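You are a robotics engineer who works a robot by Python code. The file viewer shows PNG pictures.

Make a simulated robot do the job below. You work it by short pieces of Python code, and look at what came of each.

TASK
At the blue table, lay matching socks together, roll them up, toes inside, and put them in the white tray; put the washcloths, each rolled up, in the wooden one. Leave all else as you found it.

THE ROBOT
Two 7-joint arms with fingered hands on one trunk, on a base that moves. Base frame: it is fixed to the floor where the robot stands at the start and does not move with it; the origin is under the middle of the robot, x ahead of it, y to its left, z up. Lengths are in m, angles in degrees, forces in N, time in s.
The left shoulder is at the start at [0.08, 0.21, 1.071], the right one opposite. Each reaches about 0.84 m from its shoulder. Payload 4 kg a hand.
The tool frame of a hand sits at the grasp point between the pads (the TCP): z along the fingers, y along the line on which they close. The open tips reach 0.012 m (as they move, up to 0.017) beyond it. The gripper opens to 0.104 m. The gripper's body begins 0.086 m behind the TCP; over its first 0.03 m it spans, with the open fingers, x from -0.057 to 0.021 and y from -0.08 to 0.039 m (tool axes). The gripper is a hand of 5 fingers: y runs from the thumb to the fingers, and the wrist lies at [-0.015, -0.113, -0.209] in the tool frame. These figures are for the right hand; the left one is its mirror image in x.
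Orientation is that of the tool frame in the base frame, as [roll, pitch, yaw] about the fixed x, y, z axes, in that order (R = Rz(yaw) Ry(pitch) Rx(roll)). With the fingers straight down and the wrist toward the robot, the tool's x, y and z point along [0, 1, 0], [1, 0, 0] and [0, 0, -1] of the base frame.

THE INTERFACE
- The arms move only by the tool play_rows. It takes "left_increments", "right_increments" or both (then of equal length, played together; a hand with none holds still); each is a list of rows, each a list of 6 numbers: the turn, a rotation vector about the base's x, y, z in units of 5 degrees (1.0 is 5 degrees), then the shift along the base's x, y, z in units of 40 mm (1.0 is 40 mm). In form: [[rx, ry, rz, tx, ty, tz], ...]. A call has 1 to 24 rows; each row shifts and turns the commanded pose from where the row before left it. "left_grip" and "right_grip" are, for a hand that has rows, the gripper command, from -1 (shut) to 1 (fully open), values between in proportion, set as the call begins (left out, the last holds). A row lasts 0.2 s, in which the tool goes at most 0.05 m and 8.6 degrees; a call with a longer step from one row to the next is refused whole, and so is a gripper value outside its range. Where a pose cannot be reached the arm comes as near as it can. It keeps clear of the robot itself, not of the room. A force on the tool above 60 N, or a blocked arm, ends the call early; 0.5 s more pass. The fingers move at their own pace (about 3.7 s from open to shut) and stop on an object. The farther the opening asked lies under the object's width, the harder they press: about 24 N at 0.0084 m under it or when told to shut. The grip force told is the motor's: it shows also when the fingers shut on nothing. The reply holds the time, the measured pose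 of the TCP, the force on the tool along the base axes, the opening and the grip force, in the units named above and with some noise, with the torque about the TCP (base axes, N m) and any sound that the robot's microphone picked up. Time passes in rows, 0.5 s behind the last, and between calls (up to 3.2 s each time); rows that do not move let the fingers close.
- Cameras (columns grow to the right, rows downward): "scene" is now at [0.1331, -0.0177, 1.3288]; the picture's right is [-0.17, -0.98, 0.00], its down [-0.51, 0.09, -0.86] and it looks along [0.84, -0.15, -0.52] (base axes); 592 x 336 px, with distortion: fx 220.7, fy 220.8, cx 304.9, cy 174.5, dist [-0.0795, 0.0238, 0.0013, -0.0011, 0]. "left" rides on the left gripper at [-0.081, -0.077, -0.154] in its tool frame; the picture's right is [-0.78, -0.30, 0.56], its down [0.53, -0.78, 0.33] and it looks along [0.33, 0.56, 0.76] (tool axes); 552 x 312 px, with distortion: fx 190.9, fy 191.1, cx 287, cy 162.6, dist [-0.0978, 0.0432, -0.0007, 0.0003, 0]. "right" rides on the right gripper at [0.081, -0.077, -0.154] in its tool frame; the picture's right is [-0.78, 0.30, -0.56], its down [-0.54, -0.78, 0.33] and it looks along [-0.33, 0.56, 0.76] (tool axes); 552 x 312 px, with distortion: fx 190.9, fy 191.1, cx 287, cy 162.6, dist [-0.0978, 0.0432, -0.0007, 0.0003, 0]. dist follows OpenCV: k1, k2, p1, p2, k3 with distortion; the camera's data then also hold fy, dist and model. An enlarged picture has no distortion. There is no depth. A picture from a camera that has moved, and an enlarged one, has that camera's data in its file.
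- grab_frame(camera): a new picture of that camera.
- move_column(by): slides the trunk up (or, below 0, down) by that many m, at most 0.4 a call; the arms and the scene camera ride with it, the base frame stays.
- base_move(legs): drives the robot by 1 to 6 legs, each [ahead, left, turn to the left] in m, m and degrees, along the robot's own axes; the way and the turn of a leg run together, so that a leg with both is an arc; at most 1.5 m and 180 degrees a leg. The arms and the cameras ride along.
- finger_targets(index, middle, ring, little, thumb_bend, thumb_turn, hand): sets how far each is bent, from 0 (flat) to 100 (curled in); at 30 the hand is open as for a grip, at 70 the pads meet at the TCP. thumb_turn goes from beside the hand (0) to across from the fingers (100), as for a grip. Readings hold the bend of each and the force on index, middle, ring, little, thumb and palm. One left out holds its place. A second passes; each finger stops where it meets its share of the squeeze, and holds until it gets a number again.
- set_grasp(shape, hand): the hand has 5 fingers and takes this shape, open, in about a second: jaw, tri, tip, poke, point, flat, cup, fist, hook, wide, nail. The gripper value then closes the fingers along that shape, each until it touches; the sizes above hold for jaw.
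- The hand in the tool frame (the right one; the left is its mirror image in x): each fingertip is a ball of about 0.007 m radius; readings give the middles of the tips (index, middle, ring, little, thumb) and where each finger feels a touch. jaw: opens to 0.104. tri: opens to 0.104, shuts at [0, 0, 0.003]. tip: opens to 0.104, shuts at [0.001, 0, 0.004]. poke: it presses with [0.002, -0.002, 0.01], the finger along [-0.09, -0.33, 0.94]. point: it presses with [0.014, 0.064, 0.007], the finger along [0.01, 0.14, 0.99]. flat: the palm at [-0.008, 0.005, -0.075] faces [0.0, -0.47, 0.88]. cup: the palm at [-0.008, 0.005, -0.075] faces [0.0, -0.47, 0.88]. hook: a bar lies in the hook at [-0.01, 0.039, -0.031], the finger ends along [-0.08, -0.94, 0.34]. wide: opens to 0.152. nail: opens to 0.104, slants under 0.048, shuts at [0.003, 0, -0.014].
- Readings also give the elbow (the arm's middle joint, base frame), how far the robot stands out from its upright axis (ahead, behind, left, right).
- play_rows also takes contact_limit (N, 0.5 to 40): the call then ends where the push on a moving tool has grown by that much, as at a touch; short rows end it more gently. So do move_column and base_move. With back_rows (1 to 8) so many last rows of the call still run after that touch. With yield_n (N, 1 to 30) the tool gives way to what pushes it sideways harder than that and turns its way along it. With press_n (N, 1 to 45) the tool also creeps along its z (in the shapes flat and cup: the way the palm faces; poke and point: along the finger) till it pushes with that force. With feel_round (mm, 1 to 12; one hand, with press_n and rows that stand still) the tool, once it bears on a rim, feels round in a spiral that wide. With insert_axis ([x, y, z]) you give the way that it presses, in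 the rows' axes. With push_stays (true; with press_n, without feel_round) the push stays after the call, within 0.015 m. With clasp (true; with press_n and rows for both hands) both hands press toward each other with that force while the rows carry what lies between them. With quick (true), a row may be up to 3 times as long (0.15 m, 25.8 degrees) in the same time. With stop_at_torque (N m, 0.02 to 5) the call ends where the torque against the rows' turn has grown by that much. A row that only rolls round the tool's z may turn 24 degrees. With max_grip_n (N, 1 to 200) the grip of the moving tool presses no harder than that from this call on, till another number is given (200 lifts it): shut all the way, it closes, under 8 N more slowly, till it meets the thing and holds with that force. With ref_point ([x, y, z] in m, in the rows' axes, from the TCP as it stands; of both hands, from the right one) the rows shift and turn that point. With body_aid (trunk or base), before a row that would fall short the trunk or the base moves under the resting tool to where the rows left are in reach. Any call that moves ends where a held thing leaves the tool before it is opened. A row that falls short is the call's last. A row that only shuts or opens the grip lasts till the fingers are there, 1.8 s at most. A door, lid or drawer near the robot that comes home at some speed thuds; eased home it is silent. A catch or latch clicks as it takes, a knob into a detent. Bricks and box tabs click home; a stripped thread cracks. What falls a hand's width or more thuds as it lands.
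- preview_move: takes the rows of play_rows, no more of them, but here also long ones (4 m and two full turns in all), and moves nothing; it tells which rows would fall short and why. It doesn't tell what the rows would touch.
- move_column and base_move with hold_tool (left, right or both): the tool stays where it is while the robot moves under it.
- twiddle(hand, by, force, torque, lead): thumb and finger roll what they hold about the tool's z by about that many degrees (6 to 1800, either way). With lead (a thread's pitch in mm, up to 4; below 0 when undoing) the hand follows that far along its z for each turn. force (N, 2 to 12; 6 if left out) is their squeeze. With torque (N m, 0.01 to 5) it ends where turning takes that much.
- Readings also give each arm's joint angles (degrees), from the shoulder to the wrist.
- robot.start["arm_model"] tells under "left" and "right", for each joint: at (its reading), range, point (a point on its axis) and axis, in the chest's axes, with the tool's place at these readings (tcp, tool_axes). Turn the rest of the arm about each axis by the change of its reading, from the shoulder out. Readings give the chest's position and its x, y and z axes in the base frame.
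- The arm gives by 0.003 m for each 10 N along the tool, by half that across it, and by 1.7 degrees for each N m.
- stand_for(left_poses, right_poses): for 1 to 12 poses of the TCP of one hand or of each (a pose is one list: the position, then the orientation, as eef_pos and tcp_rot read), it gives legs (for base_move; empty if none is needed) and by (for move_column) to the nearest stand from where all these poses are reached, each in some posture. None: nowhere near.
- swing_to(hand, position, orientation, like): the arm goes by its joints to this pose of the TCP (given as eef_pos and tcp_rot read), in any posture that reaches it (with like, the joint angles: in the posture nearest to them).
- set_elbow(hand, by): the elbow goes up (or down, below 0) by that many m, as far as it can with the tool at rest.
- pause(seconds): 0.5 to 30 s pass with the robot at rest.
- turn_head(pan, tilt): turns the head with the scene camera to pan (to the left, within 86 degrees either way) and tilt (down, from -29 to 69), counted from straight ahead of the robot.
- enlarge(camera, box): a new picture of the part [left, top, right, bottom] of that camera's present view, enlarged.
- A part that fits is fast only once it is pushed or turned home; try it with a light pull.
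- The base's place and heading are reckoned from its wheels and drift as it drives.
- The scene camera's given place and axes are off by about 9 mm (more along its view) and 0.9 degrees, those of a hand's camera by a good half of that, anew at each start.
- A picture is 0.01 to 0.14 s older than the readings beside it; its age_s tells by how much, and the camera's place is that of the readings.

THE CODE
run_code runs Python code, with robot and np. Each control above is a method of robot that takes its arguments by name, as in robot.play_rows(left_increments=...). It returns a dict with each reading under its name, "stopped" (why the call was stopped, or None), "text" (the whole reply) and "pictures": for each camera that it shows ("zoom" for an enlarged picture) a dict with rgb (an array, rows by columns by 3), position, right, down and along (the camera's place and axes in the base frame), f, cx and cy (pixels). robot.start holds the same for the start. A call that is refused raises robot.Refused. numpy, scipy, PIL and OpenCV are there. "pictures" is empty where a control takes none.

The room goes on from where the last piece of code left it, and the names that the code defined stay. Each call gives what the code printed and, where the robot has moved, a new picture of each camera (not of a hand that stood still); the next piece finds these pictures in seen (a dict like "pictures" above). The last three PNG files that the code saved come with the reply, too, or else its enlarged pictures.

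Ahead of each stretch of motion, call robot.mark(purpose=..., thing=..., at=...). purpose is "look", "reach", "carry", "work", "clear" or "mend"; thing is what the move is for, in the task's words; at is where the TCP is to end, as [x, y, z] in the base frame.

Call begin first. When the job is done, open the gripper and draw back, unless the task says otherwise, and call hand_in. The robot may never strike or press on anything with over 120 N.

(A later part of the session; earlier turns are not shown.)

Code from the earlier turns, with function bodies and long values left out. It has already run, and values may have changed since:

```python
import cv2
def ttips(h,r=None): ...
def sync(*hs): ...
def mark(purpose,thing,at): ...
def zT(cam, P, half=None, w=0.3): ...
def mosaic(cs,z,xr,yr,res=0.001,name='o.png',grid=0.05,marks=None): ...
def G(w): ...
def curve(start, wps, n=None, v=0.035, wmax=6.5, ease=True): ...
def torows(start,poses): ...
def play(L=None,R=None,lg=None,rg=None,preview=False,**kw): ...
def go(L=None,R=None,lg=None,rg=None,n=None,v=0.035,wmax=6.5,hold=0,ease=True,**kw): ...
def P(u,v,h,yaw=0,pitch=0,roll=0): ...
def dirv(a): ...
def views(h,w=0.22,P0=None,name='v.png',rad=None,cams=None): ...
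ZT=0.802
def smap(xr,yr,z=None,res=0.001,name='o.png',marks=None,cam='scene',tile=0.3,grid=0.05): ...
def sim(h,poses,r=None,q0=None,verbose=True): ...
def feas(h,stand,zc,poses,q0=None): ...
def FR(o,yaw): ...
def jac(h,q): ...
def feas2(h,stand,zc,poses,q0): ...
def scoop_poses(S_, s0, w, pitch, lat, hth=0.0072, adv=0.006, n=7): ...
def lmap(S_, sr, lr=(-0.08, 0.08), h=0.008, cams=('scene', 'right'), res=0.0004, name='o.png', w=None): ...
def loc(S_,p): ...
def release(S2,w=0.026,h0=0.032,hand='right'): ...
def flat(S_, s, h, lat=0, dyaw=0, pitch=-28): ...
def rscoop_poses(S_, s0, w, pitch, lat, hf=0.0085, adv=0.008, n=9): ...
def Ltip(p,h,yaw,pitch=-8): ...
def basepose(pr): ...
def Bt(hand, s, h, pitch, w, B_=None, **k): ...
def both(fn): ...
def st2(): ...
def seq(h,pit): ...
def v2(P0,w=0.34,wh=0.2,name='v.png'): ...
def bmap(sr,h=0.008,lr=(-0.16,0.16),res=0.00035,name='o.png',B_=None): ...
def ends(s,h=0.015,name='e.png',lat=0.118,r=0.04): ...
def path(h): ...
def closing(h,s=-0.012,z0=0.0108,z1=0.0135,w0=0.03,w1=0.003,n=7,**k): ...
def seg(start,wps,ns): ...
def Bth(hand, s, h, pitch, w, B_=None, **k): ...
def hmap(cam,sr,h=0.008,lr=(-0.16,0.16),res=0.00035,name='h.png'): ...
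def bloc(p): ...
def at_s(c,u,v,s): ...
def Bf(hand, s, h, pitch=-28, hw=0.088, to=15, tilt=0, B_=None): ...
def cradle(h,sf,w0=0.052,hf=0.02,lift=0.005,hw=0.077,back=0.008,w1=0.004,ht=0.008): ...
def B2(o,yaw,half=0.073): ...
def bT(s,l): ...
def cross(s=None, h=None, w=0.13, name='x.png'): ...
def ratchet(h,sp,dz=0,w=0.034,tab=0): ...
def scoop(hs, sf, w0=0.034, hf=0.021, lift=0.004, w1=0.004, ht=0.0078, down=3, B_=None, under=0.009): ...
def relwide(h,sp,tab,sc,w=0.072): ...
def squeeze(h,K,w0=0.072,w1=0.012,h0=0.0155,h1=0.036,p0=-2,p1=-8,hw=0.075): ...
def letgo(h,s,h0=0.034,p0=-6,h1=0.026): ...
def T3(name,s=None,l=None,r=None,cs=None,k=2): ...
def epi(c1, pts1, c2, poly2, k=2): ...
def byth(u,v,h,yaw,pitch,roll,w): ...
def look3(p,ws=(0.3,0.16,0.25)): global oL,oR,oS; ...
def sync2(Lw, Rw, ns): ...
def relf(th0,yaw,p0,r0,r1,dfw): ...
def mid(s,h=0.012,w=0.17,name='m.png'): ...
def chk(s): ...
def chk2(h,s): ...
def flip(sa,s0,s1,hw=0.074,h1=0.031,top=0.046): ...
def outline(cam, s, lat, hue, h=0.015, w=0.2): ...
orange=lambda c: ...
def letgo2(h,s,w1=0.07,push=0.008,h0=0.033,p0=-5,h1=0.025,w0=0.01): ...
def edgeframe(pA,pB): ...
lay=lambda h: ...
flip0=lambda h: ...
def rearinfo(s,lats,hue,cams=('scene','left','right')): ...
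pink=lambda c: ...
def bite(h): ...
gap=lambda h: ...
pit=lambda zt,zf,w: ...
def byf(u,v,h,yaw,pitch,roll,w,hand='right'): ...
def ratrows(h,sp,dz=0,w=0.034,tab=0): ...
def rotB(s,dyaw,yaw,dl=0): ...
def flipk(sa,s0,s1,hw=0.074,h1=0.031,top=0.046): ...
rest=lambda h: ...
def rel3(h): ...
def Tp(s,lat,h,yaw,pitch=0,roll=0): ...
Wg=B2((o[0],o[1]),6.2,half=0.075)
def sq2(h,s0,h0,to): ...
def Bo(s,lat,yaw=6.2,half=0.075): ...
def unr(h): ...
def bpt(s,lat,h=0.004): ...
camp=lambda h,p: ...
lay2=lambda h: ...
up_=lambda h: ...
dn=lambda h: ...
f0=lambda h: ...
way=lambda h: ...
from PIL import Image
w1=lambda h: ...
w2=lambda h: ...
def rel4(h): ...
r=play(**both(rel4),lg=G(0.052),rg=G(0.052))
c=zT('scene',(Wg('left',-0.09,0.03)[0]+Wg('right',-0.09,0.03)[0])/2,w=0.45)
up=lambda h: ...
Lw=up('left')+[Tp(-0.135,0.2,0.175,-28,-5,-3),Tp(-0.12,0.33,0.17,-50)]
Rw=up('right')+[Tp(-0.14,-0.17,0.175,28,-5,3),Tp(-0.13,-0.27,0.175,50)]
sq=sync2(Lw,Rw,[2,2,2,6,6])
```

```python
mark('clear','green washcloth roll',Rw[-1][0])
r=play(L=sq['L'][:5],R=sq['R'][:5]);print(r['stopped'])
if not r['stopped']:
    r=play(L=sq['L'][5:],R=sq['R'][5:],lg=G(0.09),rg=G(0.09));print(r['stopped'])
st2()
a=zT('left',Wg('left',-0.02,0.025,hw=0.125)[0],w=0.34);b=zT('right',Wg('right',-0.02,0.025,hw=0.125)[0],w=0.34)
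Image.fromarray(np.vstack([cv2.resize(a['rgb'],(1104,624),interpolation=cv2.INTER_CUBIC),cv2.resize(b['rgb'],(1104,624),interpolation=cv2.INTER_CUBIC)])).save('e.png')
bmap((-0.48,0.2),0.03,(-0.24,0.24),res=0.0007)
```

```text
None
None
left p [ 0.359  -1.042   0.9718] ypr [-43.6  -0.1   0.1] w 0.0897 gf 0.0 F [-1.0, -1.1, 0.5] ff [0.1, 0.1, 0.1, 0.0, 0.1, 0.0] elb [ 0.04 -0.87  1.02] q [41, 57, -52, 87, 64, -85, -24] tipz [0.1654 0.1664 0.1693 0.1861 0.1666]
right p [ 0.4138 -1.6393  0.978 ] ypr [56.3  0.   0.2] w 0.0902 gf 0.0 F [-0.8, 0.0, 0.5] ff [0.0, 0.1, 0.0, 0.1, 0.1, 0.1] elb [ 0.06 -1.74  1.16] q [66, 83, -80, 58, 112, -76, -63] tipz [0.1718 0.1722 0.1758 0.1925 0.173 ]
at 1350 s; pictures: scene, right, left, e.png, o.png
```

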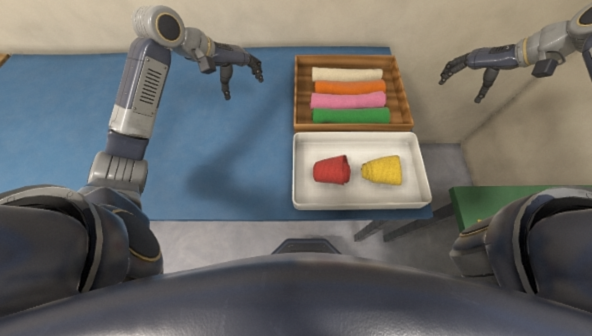

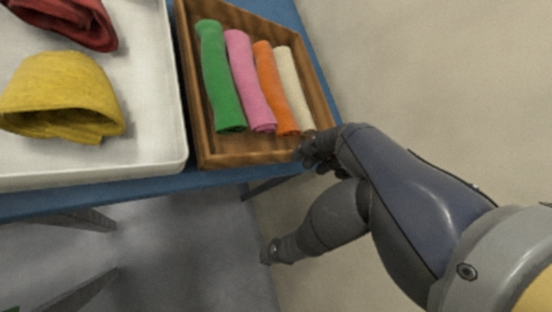

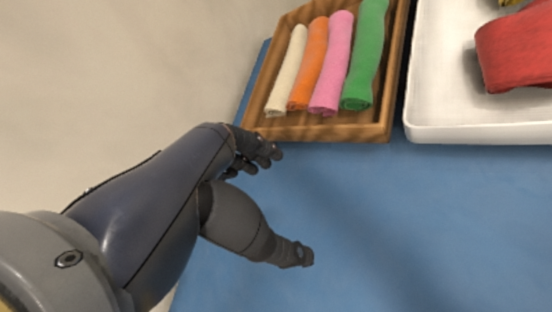

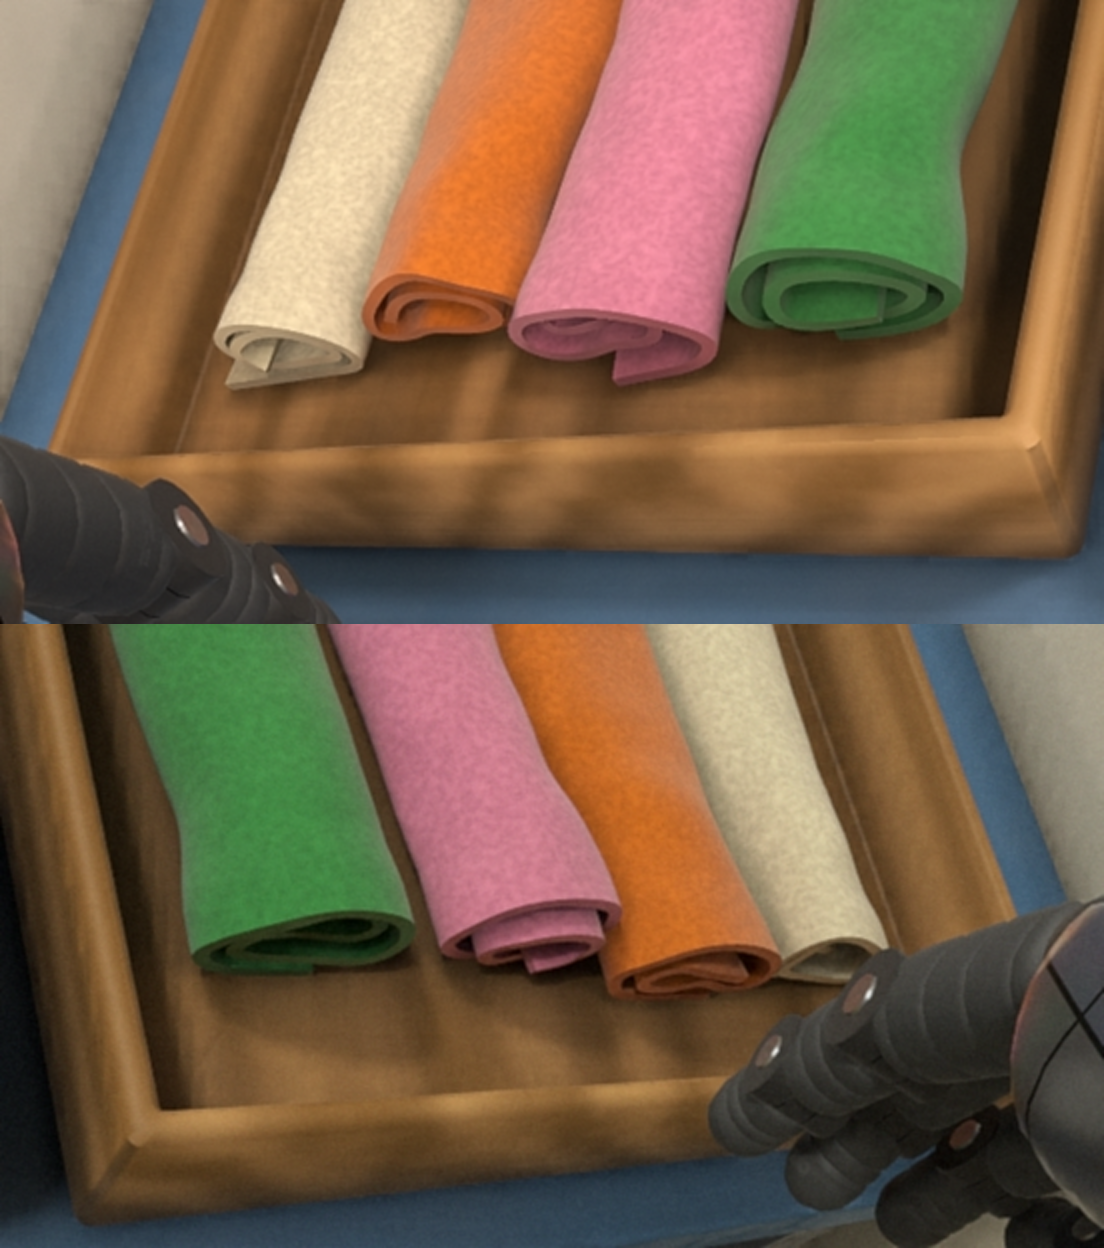

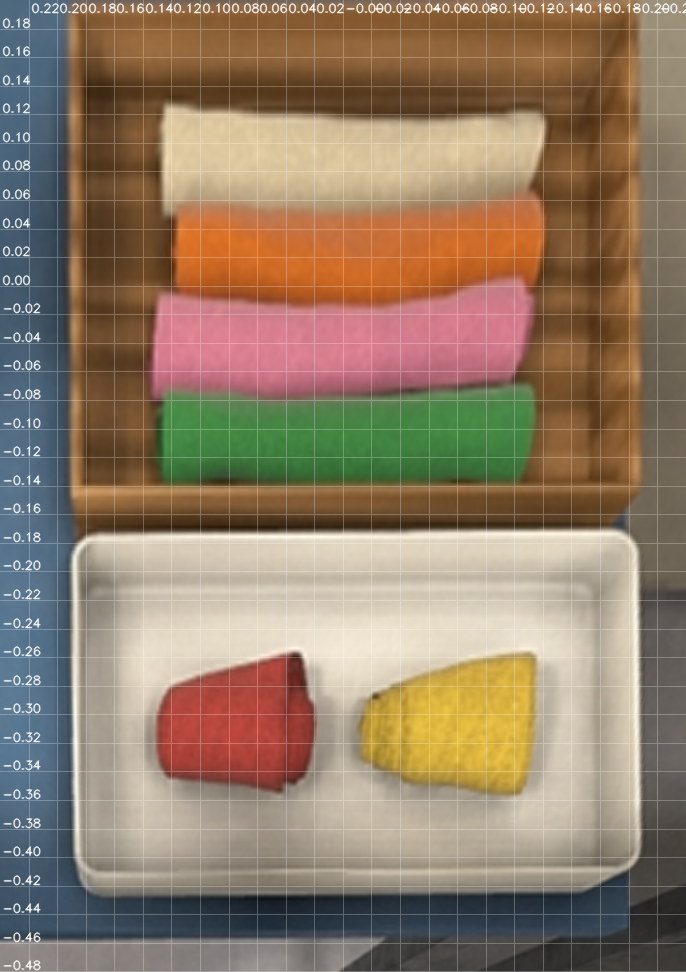

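```python
def Z(cam,box,sz=(900,509)):
    return cv2.resize(robot.enlarge(camera=cam,box=box)['pictures']['zoom']['rgb'],sz,interpolation=cv2.INTER_CUBIC)
A=np.vstack([np.hstack([Z('right',[0,35,180,160]),Z('right',[0,0,150,85])]),np.hstack([Z('left',[402,10,552,110]),Z('scene',[300,140,420,208])])])
Image.fromarray(A).save('socks.png')
Bb=np.vstack([Z('left',[255,75,385,140],(1300,650)),Z('right',[200,95,330,160],(1300,650))])
Image.fromarray(Bb).save('e.png')
```

```text
at 1350 s; pictures: socks.png, e.png
```

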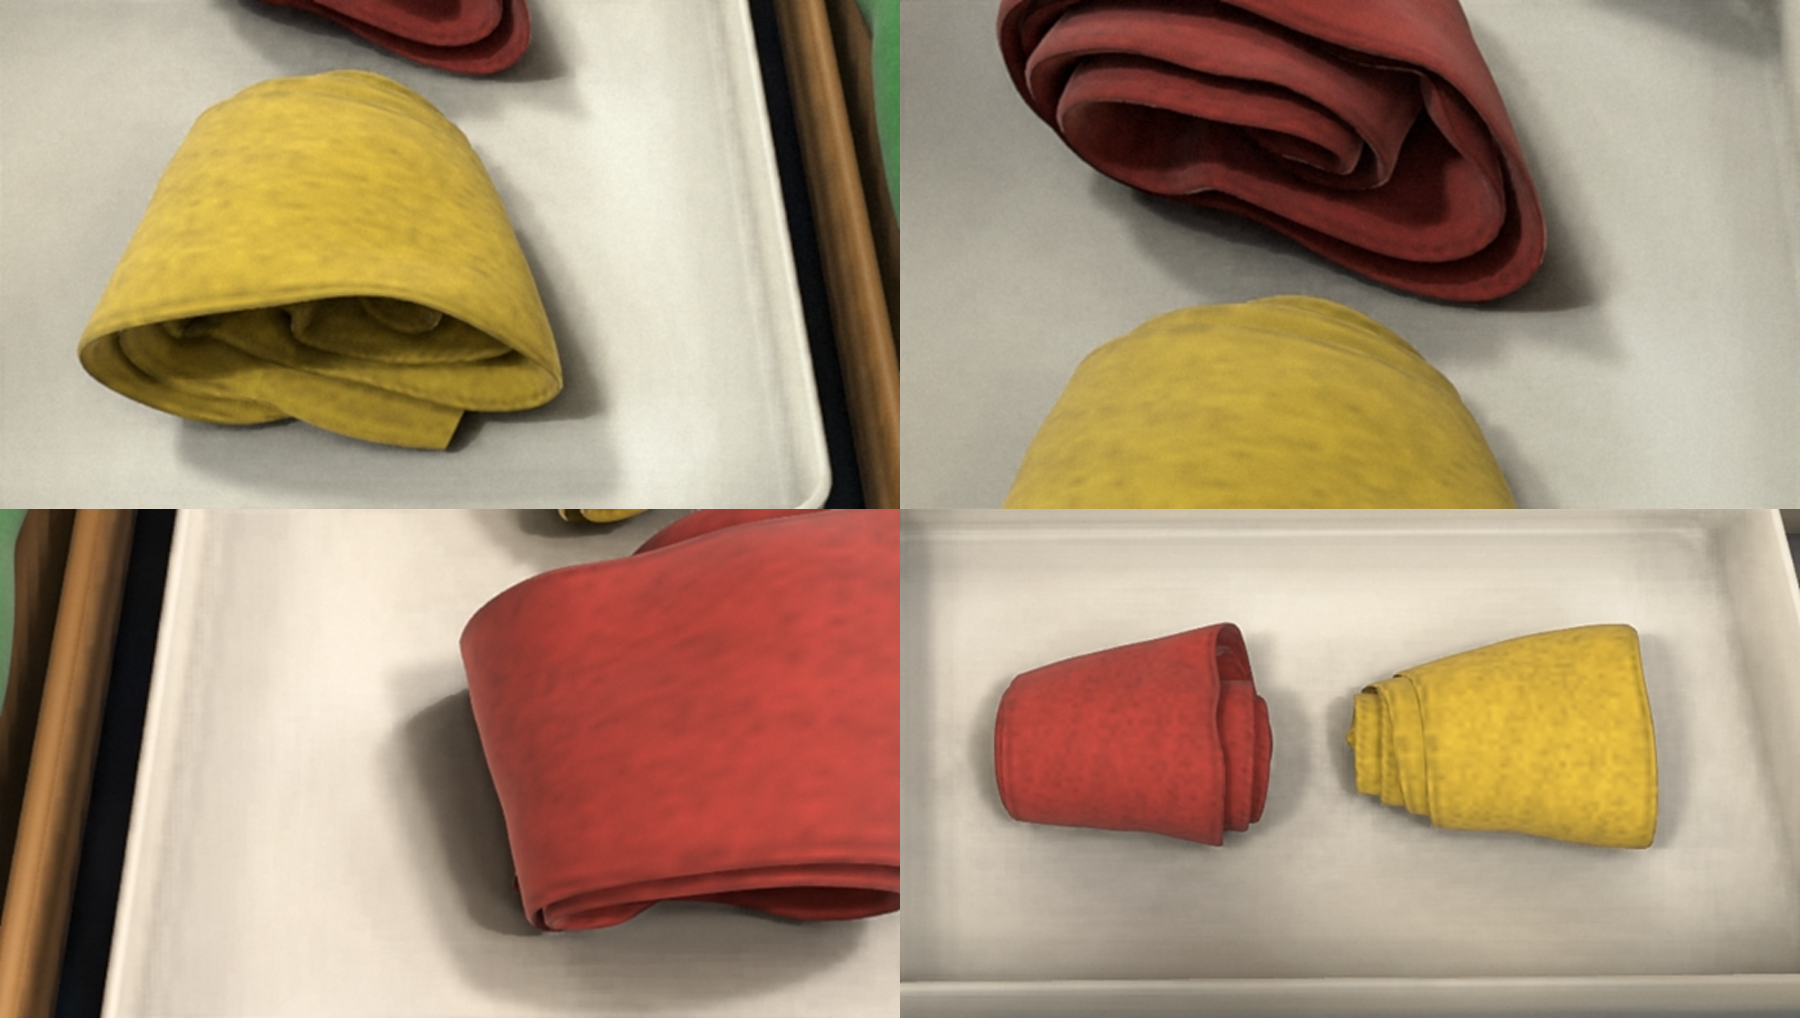

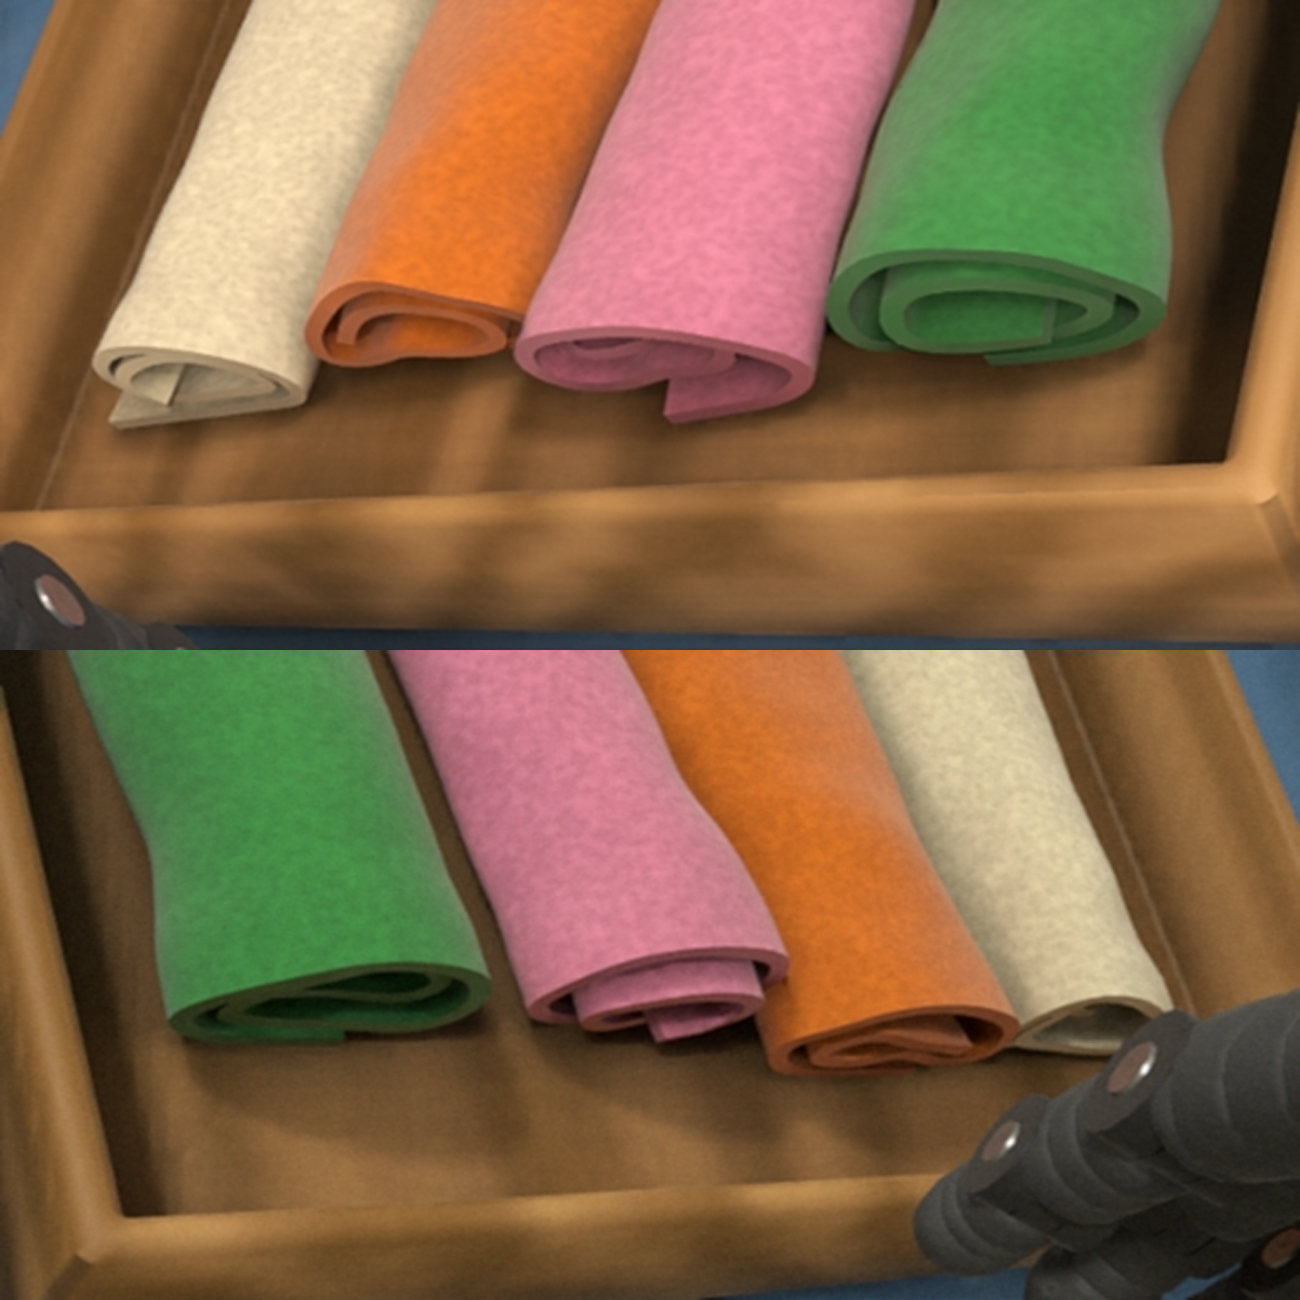

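Request:
hand_in()

```text
Handed in.
```

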